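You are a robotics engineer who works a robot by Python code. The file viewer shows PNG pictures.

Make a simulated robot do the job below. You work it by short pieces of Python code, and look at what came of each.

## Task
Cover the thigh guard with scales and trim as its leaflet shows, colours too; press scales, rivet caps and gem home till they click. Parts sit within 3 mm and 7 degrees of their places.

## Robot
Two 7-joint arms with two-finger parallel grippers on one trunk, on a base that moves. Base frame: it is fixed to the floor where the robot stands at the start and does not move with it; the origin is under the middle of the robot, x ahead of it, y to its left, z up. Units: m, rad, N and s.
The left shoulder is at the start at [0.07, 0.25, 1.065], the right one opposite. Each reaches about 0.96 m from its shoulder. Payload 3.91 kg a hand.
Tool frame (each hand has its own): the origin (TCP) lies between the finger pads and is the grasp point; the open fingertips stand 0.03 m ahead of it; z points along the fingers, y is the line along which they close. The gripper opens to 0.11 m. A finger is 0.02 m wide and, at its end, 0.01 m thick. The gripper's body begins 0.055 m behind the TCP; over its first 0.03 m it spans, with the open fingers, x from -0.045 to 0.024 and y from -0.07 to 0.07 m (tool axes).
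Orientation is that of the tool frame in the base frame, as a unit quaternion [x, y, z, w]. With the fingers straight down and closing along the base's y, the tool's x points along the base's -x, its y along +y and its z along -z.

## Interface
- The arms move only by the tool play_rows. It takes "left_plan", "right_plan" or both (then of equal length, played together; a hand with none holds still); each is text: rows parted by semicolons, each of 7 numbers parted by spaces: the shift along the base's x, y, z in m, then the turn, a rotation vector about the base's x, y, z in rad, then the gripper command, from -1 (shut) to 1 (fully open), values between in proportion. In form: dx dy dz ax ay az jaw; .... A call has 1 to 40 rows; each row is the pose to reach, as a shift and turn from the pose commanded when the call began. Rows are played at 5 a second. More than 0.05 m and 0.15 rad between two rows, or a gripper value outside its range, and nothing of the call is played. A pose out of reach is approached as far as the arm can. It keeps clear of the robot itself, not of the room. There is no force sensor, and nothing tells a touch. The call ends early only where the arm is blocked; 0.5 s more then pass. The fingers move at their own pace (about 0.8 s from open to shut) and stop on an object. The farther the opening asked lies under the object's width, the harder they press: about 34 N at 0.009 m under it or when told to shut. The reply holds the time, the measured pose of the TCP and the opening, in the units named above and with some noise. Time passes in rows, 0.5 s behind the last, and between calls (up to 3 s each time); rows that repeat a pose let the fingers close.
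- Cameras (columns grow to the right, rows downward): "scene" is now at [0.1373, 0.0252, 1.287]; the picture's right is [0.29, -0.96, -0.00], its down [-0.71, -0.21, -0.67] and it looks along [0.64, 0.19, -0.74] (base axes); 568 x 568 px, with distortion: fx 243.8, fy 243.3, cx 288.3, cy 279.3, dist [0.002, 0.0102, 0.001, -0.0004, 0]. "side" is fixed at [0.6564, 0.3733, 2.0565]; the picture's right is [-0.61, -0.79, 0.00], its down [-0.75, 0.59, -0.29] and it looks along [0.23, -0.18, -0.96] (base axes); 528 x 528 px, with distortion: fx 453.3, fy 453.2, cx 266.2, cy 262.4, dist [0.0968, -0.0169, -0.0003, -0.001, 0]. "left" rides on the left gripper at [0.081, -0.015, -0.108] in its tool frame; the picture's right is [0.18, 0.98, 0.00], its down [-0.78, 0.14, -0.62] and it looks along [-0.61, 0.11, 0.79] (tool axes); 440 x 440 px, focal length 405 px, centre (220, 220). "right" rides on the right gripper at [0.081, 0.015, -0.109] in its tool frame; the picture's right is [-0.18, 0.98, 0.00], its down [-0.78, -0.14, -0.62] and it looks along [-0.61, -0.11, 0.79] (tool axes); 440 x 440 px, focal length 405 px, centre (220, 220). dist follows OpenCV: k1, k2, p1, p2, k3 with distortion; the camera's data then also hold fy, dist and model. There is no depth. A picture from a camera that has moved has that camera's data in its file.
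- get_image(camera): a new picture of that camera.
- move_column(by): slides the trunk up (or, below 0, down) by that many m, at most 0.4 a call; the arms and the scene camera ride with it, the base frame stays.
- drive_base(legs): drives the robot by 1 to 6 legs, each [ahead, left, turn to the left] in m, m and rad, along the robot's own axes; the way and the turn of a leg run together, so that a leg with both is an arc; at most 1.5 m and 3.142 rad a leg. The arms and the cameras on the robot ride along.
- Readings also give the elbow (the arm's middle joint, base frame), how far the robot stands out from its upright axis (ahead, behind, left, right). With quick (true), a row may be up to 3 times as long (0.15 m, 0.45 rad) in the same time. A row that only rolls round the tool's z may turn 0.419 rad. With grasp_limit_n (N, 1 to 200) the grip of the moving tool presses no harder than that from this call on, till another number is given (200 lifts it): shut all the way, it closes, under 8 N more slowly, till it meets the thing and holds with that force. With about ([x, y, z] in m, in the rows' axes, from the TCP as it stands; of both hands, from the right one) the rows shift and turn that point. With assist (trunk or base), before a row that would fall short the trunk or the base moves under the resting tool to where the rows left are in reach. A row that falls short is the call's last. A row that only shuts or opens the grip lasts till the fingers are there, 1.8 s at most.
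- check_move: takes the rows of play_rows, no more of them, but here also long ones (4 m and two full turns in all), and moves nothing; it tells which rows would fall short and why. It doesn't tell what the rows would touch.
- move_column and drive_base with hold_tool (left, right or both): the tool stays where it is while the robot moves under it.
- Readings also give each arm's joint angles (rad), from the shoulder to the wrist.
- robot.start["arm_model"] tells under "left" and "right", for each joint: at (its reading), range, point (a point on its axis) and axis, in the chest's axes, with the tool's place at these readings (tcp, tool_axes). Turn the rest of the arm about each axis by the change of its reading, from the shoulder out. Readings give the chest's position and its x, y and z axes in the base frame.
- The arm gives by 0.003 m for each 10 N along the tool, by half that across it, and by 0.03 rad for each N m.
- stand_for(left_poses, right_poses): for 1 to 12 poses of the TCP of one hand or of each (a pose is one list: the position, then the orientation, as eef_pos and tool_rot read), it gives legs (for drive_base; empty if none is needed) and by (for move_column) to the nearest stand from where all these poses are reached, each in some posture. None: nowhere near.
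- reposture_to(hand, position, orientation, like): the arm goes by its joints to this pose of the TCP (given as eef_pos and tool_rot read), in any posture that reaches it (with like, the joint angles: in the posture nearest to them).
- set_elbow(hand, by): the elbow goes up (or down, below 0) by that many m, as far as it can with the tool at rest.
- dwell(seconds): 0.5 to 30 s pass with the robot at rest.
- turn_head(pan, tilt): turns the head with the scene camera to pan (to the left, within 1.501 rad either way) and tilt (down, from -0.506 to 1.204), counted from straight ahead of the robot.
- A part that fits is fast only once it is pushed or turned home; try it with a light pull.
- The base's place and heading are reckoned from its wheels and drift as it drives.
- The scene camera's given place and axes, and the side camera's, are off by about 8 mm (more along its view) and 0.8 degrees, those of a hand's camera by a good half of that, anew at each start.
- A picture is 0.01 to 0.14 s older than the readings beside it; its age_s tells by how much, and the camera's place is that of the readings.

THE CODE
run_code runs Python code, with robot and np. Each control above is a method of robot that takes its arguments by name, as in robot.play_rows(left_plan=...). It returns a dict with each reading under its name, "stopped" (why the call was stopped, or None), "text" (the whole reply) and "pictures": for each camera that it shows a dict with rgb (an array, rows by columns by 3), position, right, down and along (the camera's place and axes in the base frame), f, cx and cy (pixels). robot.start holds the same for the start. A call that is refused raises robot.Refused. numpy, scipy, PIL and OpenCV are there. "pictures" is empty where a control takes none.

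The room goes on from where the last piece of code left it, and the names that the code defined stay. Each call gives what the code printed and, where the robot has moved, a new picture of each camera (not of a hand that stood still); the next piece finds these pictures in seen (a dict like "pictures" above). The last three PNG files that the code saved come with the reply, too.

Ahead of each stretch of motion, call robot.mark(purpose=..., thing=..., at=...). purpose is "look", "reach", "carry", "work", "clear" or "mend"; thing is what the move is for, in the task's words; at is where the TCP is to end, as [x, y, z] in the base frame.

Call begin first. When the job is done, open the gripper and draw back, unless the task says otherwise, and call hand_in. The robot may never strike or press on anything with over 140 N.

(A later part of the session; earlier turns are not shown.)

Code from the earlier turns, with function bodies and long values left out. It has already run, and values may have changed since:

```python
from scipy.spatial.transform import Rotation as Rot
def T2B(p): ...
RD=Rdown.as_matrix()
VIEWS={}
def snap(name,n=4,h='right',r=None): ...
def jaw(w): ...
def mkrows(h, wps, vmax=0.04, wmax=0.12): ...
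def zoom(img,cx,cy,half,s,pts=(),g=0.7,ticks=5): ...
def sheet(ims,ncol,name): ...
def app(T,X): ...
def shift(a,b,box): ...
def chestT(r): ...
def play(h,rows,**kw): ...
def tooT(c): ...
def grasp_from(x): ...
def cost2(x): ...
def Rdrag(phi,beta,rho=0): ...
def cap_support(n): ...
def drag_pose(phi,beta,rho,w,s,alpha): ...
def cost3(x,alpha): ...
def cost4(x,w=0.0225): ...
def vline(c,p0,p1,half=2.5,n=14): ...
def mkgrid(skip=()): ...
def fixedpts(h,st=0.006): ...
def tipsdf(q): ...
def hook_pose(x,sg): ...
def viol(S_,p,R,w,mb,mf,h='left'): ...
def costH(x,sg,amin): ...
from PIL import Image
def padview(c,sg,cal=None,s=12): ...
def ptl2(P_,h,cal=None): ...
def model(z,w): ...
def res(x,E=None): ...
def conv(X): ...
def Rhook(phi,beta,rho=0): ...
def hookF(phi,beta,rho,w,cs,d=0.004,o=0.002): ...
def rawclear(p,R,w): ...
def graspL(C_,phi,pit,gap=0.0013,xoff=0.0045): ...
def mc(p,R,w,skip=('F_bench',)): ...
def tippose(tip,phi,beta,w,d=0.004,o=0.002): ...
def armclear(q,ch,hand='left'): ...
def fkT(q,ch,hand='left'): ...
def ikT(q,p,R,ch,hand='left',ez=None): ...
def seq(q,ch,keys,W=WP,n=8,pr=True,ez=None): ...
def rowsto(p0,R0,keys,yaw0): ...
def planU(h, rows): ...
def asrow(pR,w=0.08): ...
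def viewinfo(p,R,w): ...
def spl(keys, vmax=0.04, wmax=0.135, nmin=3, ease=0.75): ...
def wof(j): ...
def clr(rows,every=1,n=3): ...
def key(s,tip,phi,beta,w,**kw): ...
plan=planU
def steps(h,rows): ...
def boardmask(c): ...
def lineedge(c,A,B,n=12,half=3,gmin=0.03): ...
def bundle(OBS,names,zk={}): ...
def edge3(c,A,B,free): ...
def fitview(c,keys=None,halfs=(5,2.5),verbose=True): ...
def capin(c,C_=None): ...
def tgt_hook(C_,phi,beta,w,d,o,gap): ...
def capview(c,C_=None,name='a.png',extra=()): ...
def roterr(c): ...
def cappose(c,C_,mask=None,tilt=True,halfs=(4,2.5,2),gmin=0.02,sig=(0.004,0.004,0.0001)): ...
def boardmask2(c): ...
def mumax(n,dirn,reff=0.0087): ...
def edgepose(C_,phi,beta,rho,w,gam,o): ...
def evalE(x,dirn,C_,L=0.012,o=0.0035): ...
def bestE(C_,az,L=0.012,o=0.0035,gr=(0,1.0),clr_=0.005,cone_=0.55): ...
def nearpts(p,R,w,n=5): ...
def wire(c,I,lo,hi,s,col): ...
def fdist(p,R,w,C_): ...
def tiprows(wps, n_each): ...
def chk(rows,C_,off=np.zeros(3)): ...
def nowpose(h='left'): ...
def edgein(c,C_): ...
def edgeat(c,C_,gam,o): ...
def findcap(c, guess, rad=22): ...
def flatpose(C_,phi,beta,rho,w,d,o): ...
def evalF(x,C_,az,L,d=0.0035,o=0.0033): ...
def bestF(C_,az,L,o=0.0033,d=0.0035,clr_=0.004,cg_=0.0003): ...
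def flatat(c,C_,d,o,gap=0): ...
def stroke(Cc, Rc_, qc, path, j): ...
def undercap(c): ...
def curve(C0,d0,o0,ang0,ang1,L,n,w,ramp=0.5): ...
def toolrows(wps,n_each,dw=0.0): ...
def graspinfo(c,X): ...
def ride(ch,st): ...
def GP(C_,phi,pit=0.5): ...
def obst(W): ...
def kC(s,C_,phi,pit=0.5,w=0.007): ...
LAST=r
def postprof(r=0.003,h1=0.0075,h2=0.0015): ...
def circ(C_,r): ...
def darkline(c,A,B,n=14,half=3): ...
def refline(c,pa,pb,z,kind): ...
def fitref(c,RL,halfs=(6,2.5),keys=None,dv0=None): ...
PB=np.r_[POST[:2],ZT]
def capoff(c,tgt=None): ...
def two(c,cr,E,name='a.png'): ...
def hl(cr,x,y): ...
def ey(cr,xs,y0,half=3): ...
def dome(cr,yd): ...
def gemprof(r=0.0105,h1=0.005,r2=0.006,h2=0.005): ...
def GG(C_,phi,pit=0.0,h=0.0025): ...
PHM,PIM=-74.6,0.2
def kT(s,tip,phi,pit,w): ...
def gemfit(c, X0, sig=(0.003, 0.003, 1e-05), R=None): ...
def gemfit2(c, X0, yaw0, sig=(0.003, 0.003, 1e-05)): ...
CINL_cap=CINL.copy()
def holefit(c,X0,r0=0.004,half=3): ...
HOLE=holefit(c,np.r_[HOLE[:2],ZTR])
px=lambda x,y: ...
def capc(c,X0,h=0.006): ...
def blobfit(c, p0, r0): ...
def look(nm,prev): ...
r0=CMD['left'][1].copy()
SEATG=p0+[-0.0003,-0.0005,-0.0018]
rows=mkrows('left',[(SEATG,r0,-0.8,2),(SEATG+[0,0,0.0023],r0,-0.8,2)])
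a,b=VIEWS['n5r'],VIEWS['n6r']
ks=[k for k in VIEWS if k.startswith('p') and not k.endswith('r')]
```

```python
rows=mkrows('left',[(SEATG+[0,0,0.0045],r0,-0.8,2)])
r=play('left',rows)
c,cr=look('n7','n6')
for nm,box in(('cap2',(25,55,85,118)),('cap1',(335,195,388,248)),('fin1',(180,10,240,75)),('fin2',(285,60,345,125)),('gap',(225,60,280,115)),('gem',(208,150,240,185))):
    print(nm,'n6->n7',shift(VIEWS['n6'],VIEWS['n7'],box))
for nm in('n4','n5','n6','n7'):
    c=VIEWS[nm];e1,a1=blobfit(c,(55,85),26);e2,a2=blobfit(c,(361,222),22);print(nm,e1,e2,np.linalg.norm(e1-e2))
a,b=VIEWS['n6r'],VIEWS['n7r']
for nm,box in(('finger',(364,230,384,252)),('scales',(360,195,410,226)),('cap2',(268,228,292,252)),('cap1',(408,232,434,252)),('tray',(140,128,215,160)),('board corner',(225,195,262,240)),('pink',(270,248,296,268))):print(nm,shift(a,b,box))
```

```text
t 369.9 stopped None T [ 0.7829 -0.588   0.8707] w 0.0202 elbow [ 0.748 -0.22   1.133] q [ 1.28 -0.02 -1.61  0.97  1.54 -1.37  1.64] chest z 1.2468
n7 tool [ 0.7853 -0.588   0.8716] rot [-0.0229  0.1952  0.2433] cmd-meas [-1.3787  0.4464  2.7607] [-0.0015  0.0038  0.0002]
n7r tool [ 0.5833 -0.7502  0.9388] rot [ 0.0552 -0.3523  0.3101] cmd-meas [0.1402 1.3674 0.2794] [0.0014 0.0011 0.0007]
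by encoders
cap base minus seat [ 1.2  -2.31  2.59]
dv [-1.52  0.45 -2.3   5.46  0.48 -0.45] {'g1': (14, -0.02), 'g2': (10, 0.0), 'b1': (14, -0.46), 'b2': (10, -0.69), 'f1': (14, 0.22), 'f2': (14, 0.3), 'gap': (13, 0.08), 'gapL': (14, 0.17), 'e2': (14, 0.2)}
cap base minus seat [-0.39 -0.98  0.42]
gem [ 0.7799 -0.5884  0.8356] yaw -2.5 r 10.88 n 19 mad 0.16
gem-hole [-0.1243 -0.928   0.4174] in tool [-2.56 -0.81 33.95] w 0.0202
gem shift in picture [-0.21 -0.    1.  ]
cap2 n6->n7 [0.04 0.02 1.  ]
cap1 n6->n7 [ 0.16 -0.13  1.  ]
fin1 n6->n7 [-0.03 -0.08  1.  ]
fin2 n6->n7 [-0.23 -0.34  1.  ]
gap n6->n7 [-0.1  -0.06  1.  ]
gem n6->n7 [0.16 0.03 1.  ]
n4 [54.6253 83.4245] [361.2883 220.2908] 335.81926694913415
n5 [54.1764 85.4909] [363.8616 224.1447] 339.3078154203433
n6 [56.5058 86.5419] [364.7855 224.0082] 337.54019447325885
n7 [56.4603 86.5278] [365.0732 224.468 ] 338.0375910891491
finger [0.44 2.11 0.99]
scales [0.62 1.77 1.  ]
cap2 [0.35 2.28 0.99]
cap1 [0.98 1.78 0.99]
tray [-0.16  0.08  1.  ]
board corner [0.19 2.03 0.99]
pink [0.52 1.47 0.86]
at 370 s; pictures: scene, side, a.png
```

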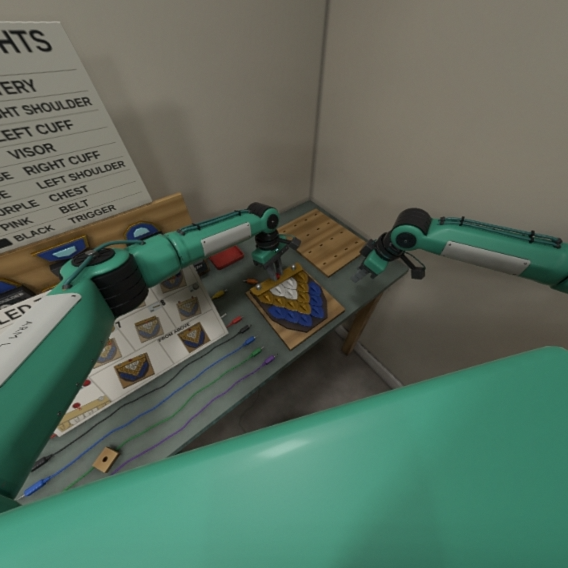

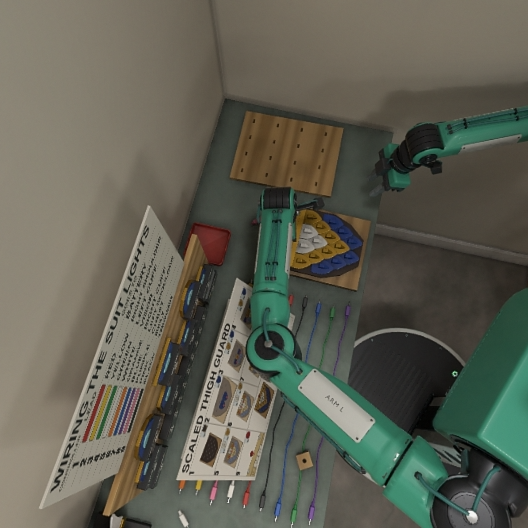

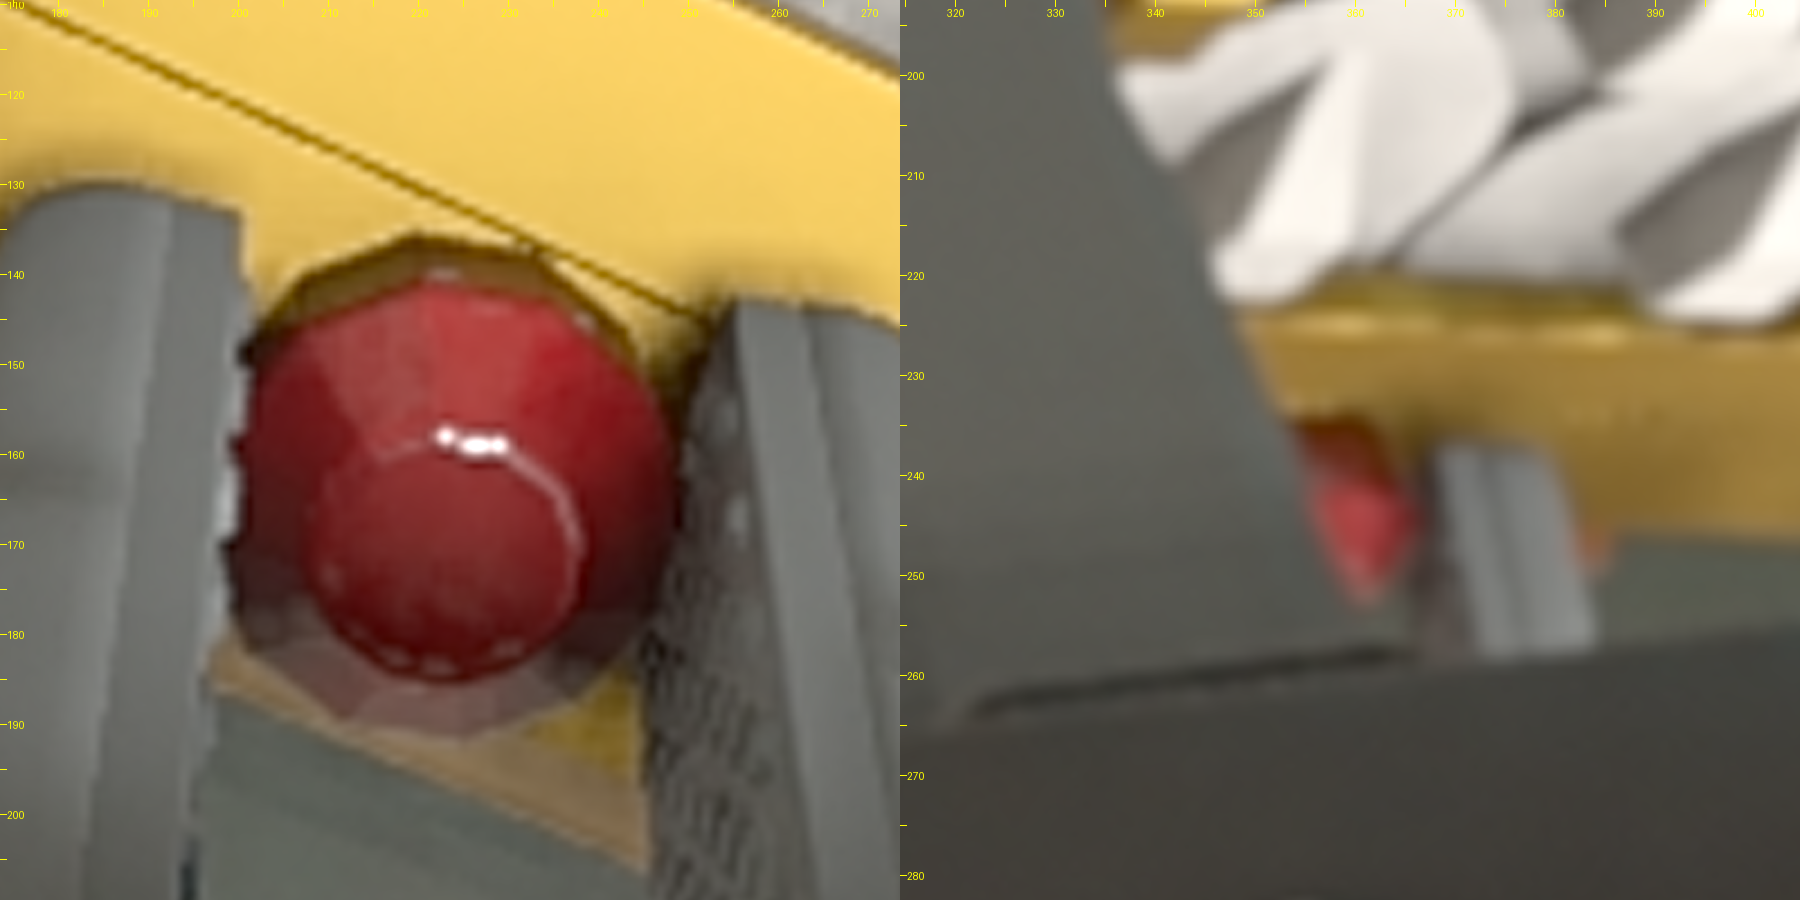

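```python
P0=SEATG+[0,0,0.0002];y0=np.radians(-76+90)
rowsA=mkrows('left',[(P0,r0,-0.8,3)])
robot.mark(purpose='work',thing='gem',at=list(map(float,T2B(P0))))
END=np.array([0.700,-0.515,1.005])
def retreat():
    keys=[(0,P0,y0,PIM,0.034),(0.035,P0+[-0.001,0,0.035],y0,PIM,0.042),(0.10,P0+[-0.030,0.025,0.092],y0,PIM,0.050),(0.18,END,y0,PIM,0.050)]
    return [(P0,Rot.from_rotvec(r0),jaw(0.034))]+spl(keys,vmax=0.04)
rowsB=retreat()
clr(rowsB,1)
ch=chestT(LAST);q=np.array(LAST['left_joint angles'])
for k,(p,R,j) in enumerate(rowsB):
    q,e=ikT(q,p,R.as_matrix()@RD,ch)
    if k%2==0 or k==len(rowsB)-1:print(k+1,'e %.4f'%e,np.round(q,2),armclear(q,ch))
tx=robot.check_move(left_plan=plan('left',rowsA+rowsB))['text'];print(tx[-200:])
if 'every row is in reach' in tx:
    r=play('left',rowsA)
    c,cr=look('n8','n7')
    for nm,box in(('finger',(364,230,384,252)),('scales',(360,195,410,226)),('cap2',(268,228,292,252)),('cap1',(408,232,434,252))):print(nm,shift(VIEWS['n6r'],cr,box),shift(VIEWS['n4r'],cr,box))
    robot.mark(purpose='clear',thing='gem',at=list(map(float,T2B(END))))
    r=play('left',rowsB)
    c=snap('z1',6,'left');cr=snap('z1r',6,'right')
    Image.fromarray(np.clip(c['rgbf'],0,255).astype(np.uint8)).resize((1320,1320),Image.BICUBIC).save('b.png')
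    zoom(cr['rgbf'],350,220,90,6).save('c.png')
```

```text
1 [ 0.784 -0.588  0.87 ] F_guard 8.9, F_bench 39.6, B_guard 88.1
2 [ 0.784 -0.588  0.876] F_guard 15.4, F_bench 46.1, B_guard 94.4
3 [ 0.784 -0.588  0.889] F_guard 28.2, F_bench 58.9, B_guard 106.9
4 [ 0.782 -0.587  0.911] F_guard 50.0, F_bench 80.7, B_guard 128.0
5 [ 0.77  -0.576  0.94 ] F_guard 79.3, F_bench 110.0, B_leaf 144.7
6 [ 0.75  -0.559  0.967] F_guard 105.8, F_bench 136.5, B_leaf 141.2
7 [ 0.731 -0.542  0.986] F_guard 124.9, B_leaf 143.6, F_leaf 153.6
8 [ 0.715 -0.528  0.997] F_guard 136.3, B_leaf 148.8, F_leaf 154.9
9 [ 0.705 -0.519  1.003] F_guard 141.6, B_leaf 153.1, F_leaf 156.1
10 [ 0.7   -0.515  1.005] F_guard 143.9, B_leaf 153.6, F_leaf 157.0
1 e 0.0000 [ 1.28 -0.03 -1.6   0.95  1.55 -1.37  1.62] (np.float64(0.05393935600373832), 'leaf', array([ 0.7447, -0.2235,  1.1311]))
3 e 0.0000 [ 1.3  -0.02 -1.59  0.98  1.56 -1.39  1.64] (np.float64(0.058541981449163935), 'leaf', array([ 0.7494, -0.2205,  1.1407]))
5 e 0.0000 [ 1.36  0.04 -1.57  1.14  1.58 -1.44  1.74] (np.float64(0.07524124066054347), 'leaf', array([ 0.7655, -0.2009,  1.1649]))
7 e 0.0000 [ 1.41  0.15 -1.54  1.41  1.6  -1.48  1.9 ] (np.float64(0.10420685787731933), 'leaf', array([ 0.7839, -0.1629,  1.1847]))
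9 e 0.0000 [ 1.43  0.2  -1.54  1.55  1.61 -1.49  1.99] (np.float64(0.10528883179932665), 'leaf', array([ 0.7908, -0.1429,  1.1914]))
10 e 0.0000 [ 1.43  0.21 -1.53  1.58  1.61 -1.49  2.01] (np.float64(0.1053692857078841), 'leaf', array([ 0.7918, -0.1394,  1.1923]))
every row is in reach
t 371.0 stopped None T [ 0.7846 -0.5879  0.8686] w 0.0202 elbow [ 0.748 -0.222  1.131] q [ 1.28 -0.02 -1.61  0.96  1.54 -1.36  1.63] chest z 1.2466
n8 tool [ 0.7856 -0.589   0.8676] rot [-0.0232  0.1955  0.2432] cmd-meas [-1.7022  1.4276  2.4682] [-0.0012  0.0035  0.0004]
n8r tool [ 0.583  -0.7503  0.9385] rot [ 0.0558 -0.352   0.3086] cmd-meas [0.4906 1.4309 0.61  ] [0.0008 0.0009 0.0023]
by encoders
cap base minus seat [ 1.52 -3.3  -1.42]
dv [-1.82  0.42  0.91 11.61 -0.24 -0.61] {'g1': (14, -0.08), 'g2': (10, 0.02), 'b1': (14, -0.24), 'b2': (10, -0.32), 'f1': (14, 0.04), 'f2': (14, 0.24), 'gap': (14, 0.01), 'gapL': (14, 0.23), 'e2': (14, 0.27)}
cap base minus seat [-0.25 -1.   -0.17]
gem [ 0.7801 -0.5884  0.835 ] yaw -1.2 r 10.91 n 19 mad 0.17
gem-hole [ 0.0211 -0.9127 -0.1717] in tool [-2.58 -0.78 33.95] w 0.0202
gem shift in picture [-0.16 -0.01  1.  ]
finger [-0.04  0.53  1.  ] [-1.26 -1.07  0.99]
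scales [-0.31  0.6   1.  ] [0.35 0.42 1.  ]
cap2 [0.04 0.69 1.  ] [0.64 0.57 1.  ]
cap1 [-0.28  0.52  1.  ] [0.47 0.34 1.  ]
t 373.7 stopped None T [ 0.7009 -0.5173  1.0051] w 0.0507 elbow [ 0.79  -0.137  1.197] q [ 1.44  0.21 -1.54  1.58  1.62 -1.48  2.02] chest z 1.2467
z1 tool [ 0.7013 -0.5161  1.0036] rot [-0.024   0.1966  0.2457] cmd-meas [-1.2788  1.1483  1.3691] [-0.0004  0.0024 -0.0022]
z1r tool [ 0.5831 -0.7503  0.9384] rot [ 0.0558 -0.3518  0.3085] cmd-meas [0.3539 1.4177 0.6307] [0.0008 0.0007 0.0023]
at 374 s; pictures: scene, left, side, a.png, b.png, c.png
```

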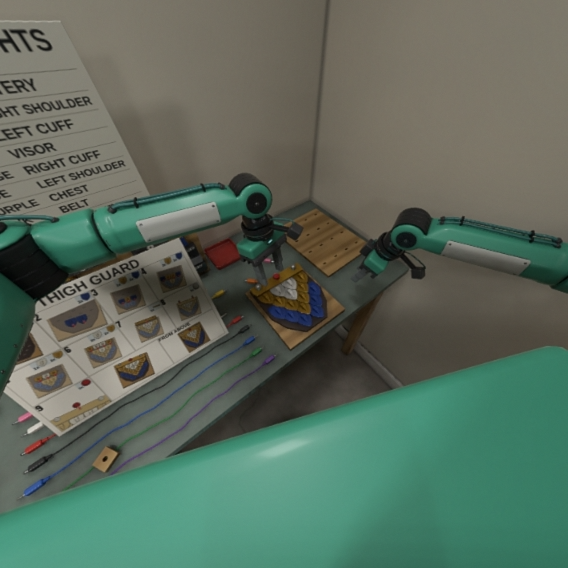

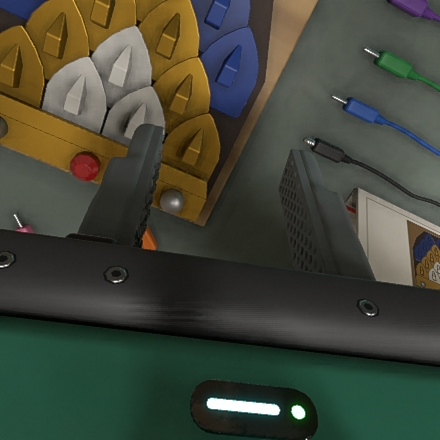

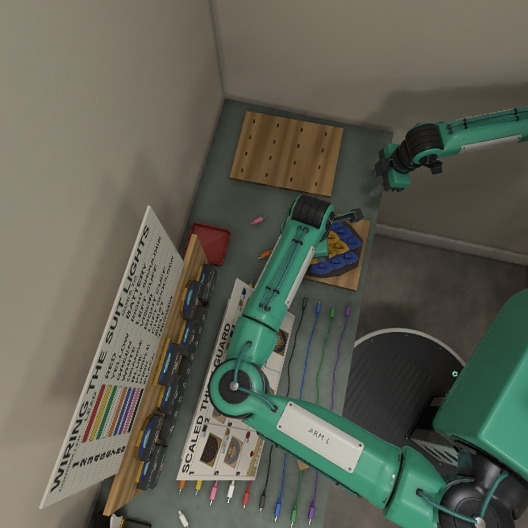

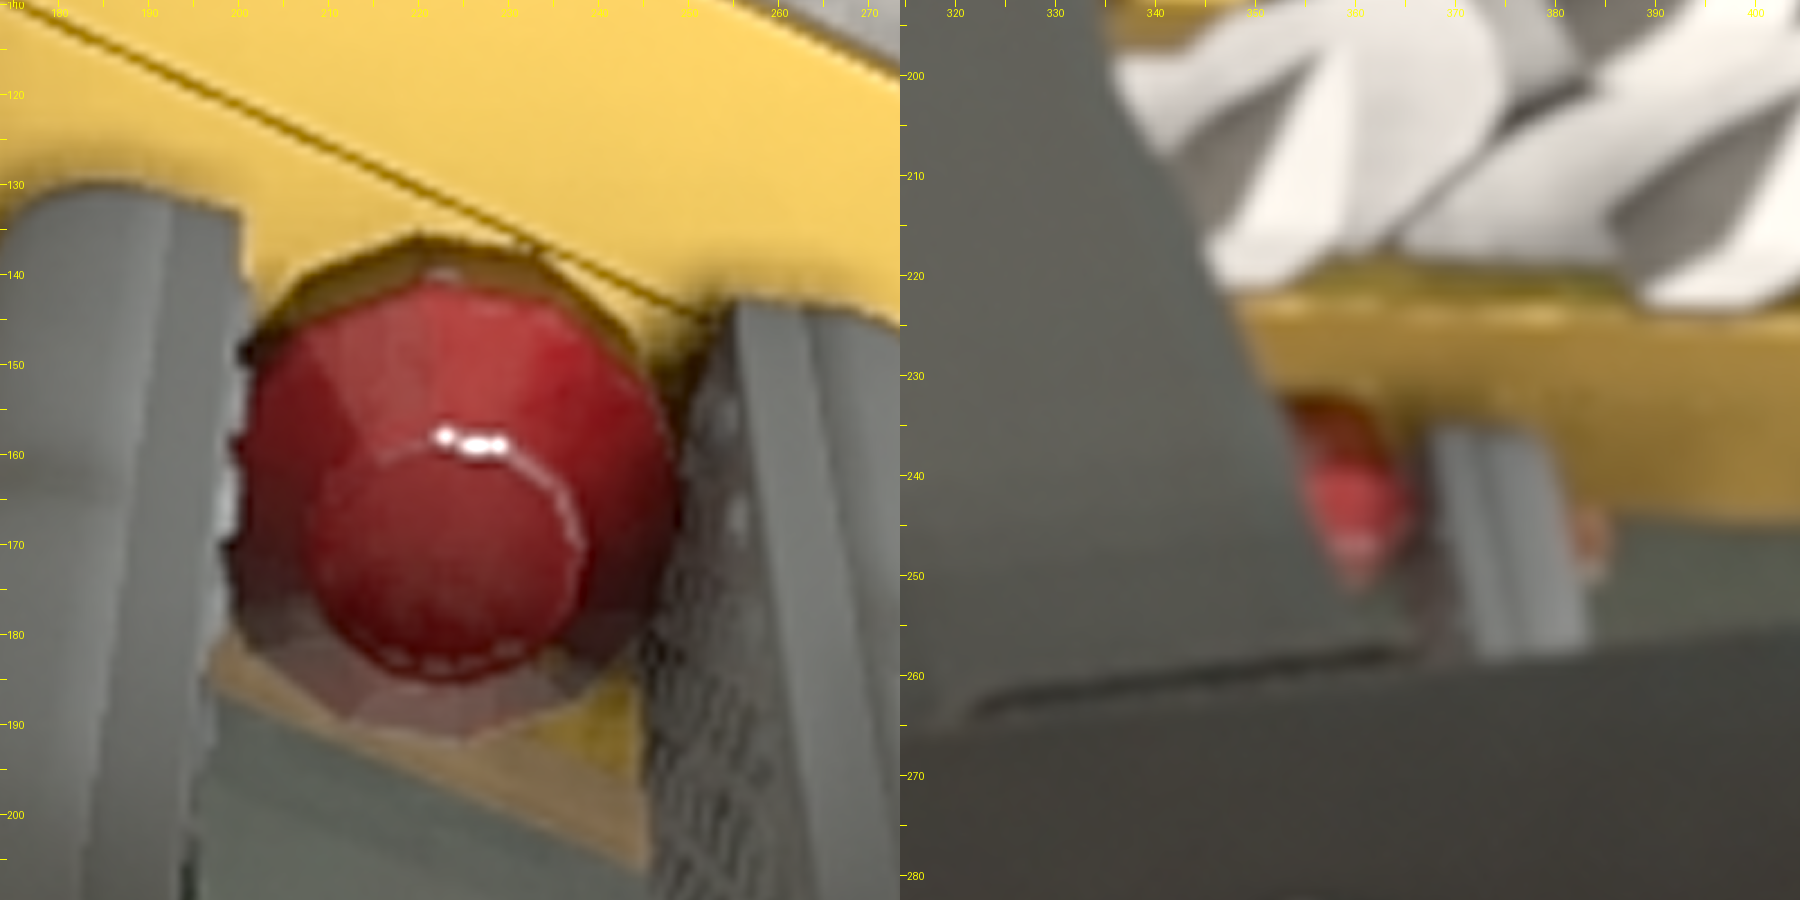

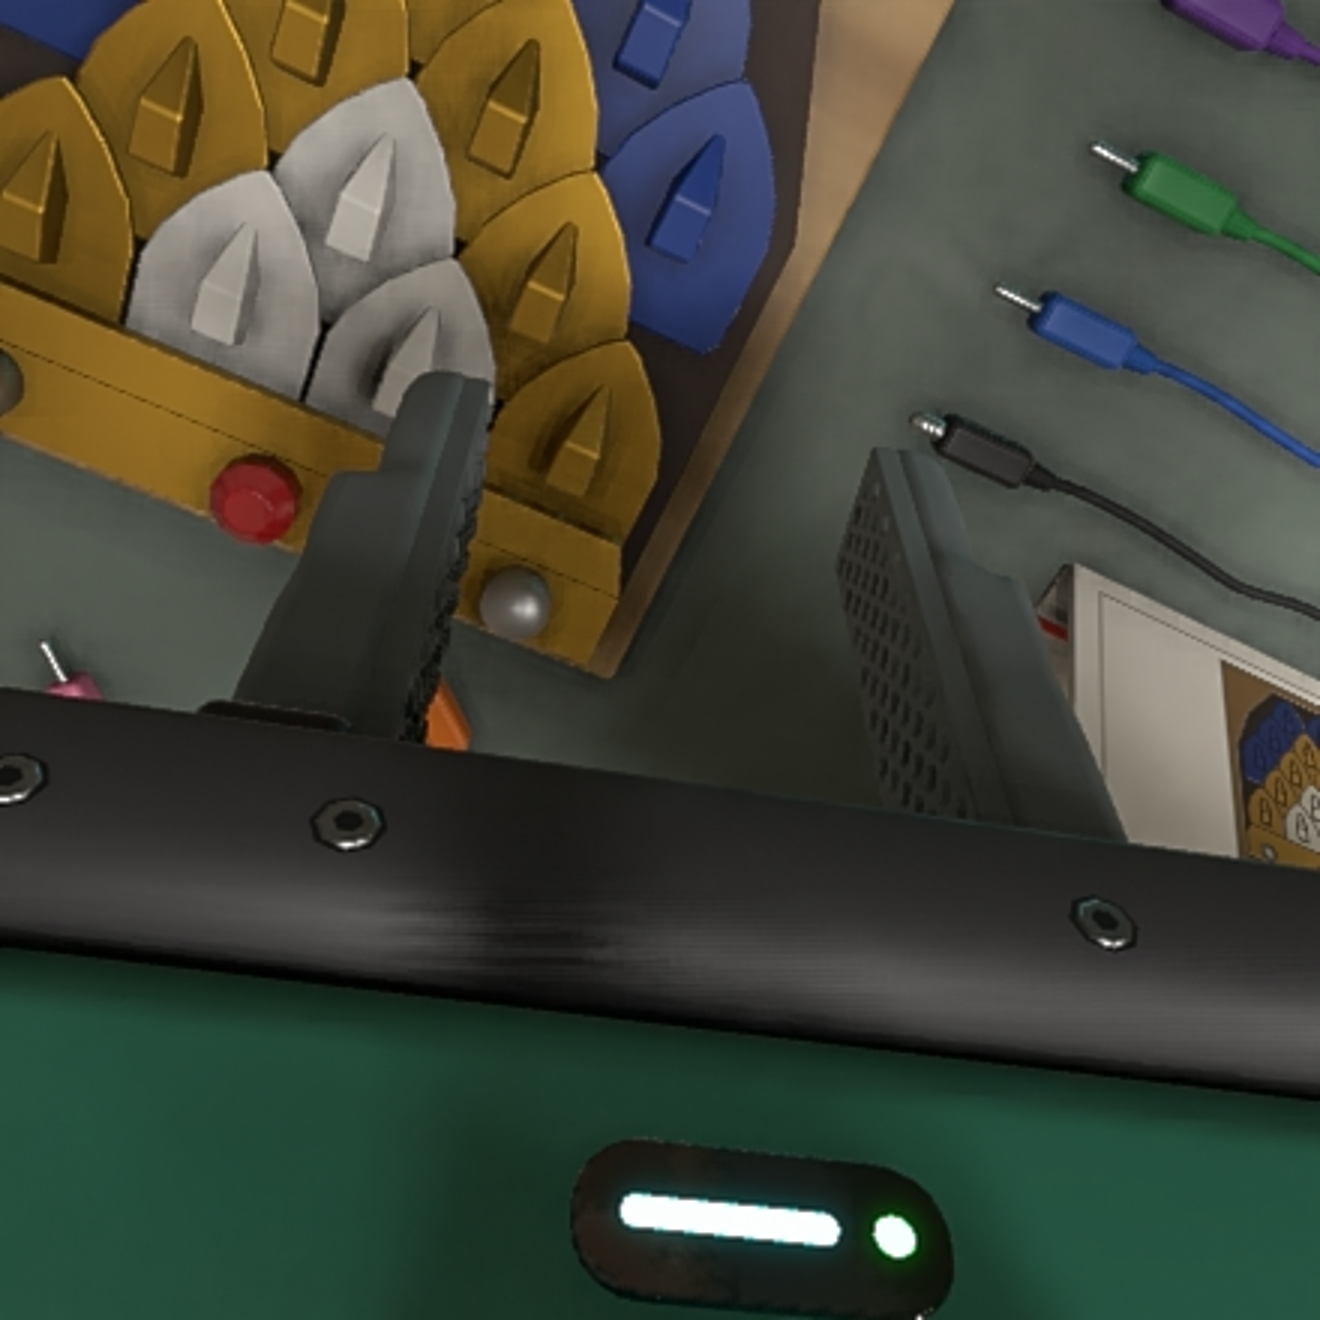

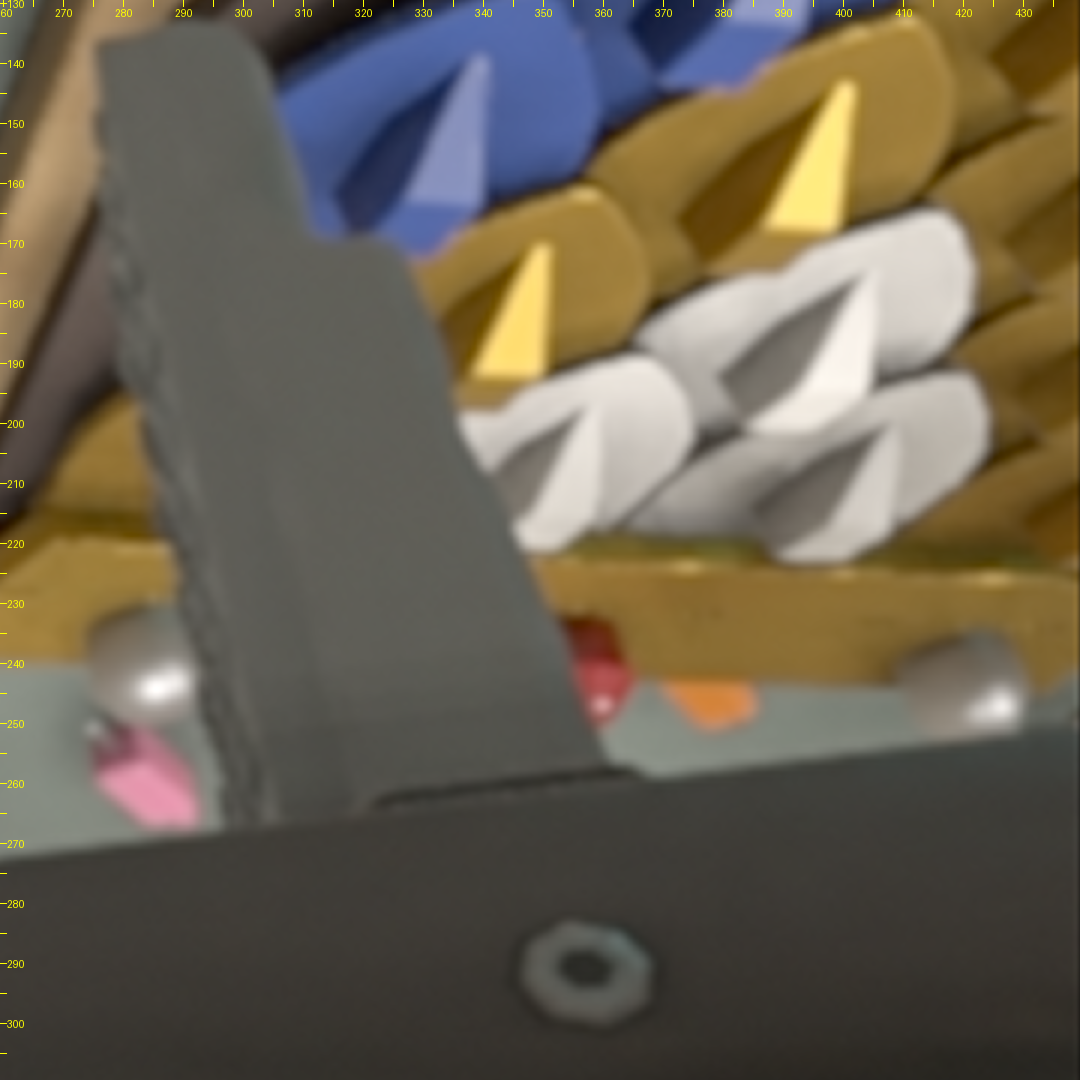

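```python
def av(cam,n=8):
    ps=[robot.get_image(camera=cam)['pictures'][cam] for i in range(n)];return np.mean([p['rgb'] for p in ps],0)
s=av('scene');d=av('side')
d0=robot.start['pictures']['side']['rgb']
sheet([Image.fromarray(d0).crop((20,80,420,528)).resize((900,1008),Image.BICUBIC),Image.fromarray(d.round().astype(np.uint8)).crop((20,80,420,528)).resize((900,1008),Image.BICUBIC)],2,'a.png')
sheet([zoom(s,296,302,55,8),zoom(s,165,355,55,8)],2,'b.png')
c=VIEWS['z1'];g=gemfit2(c,HOLE+[0,-0.001,0],np.radians(-1));print((g[0]-HOLE)*1000)
```

```text
gem [ 0.7792 -0.5887  0.8352] yaw -2.2 r 10.92 n 29 mad 0.33
[-0.8552 -1.2419 -0.    ]
at 374 s; pictures: a.png, b.png
```

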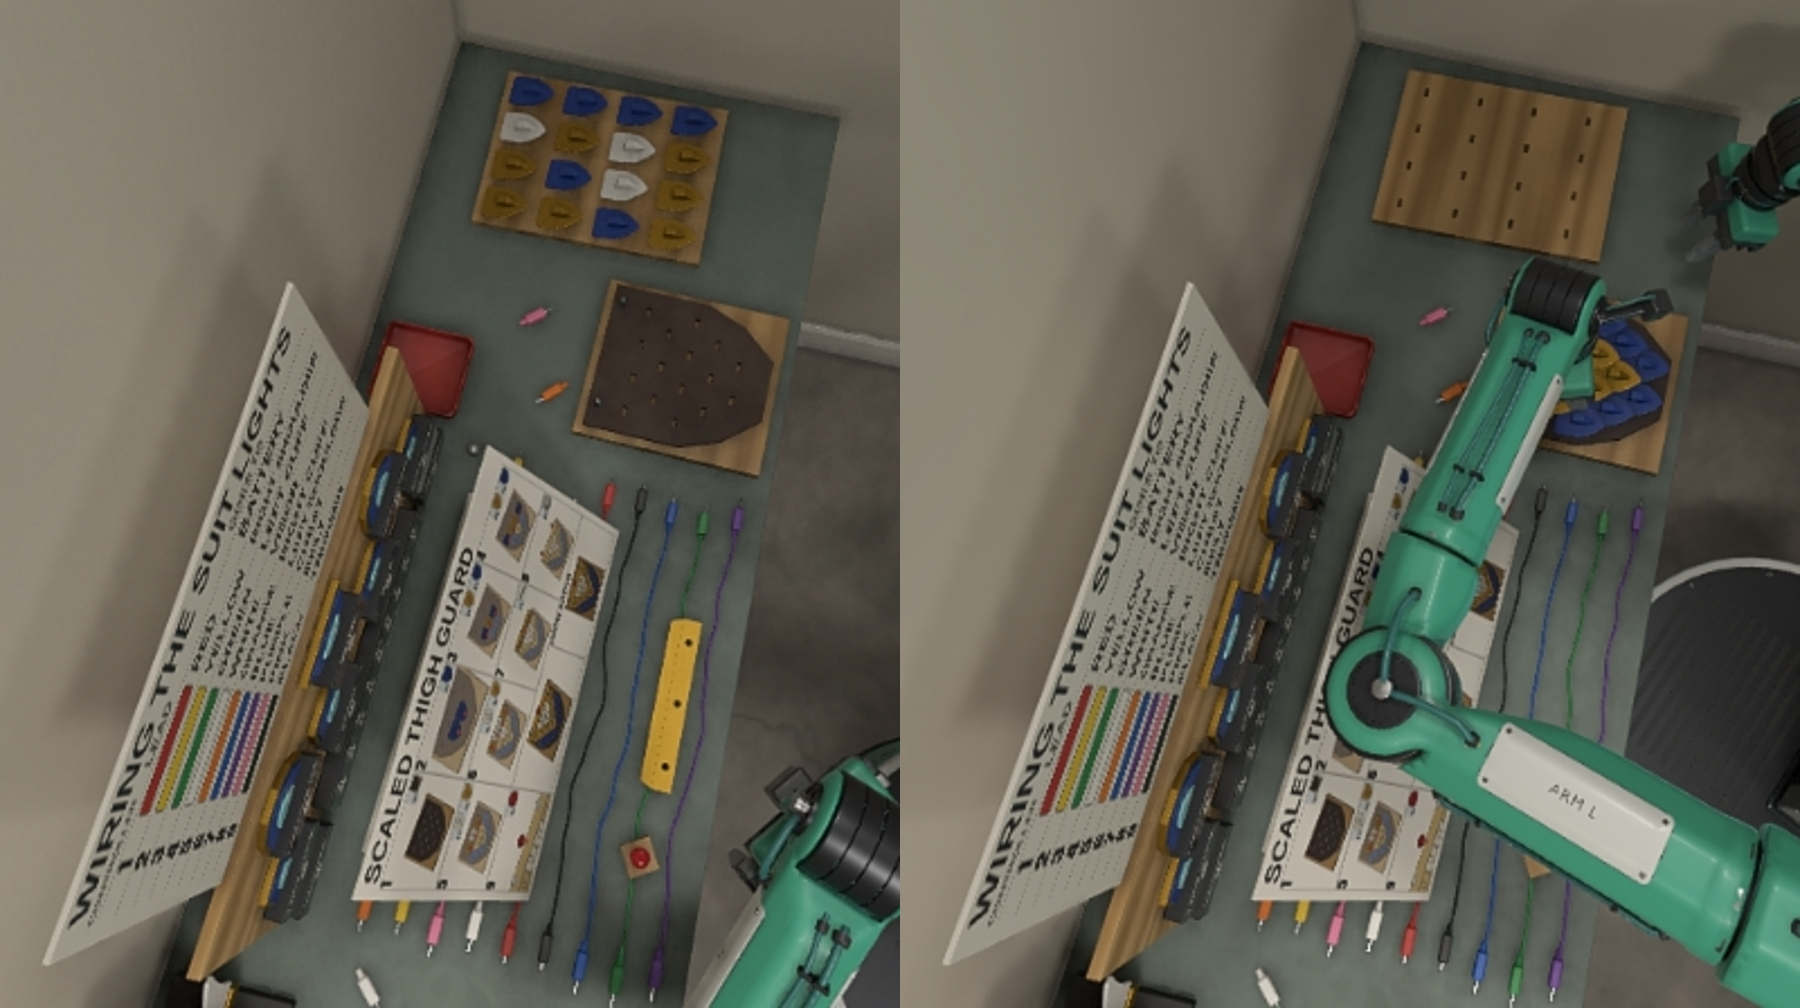

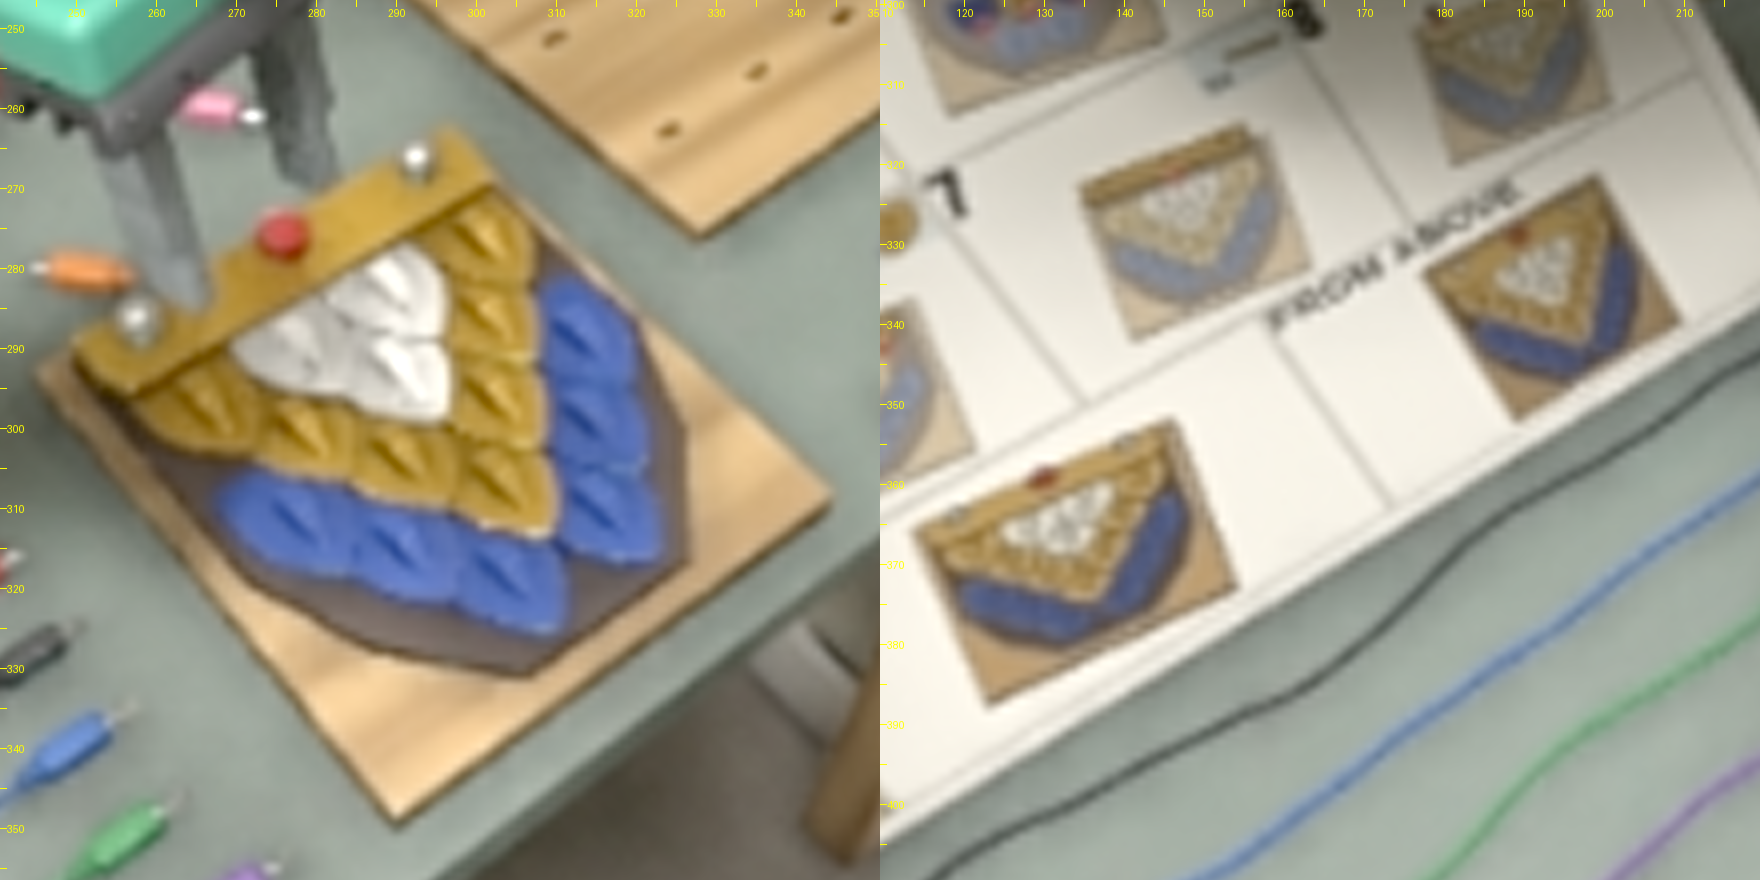

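Request:
hand_in()

```text
Handed in.
```

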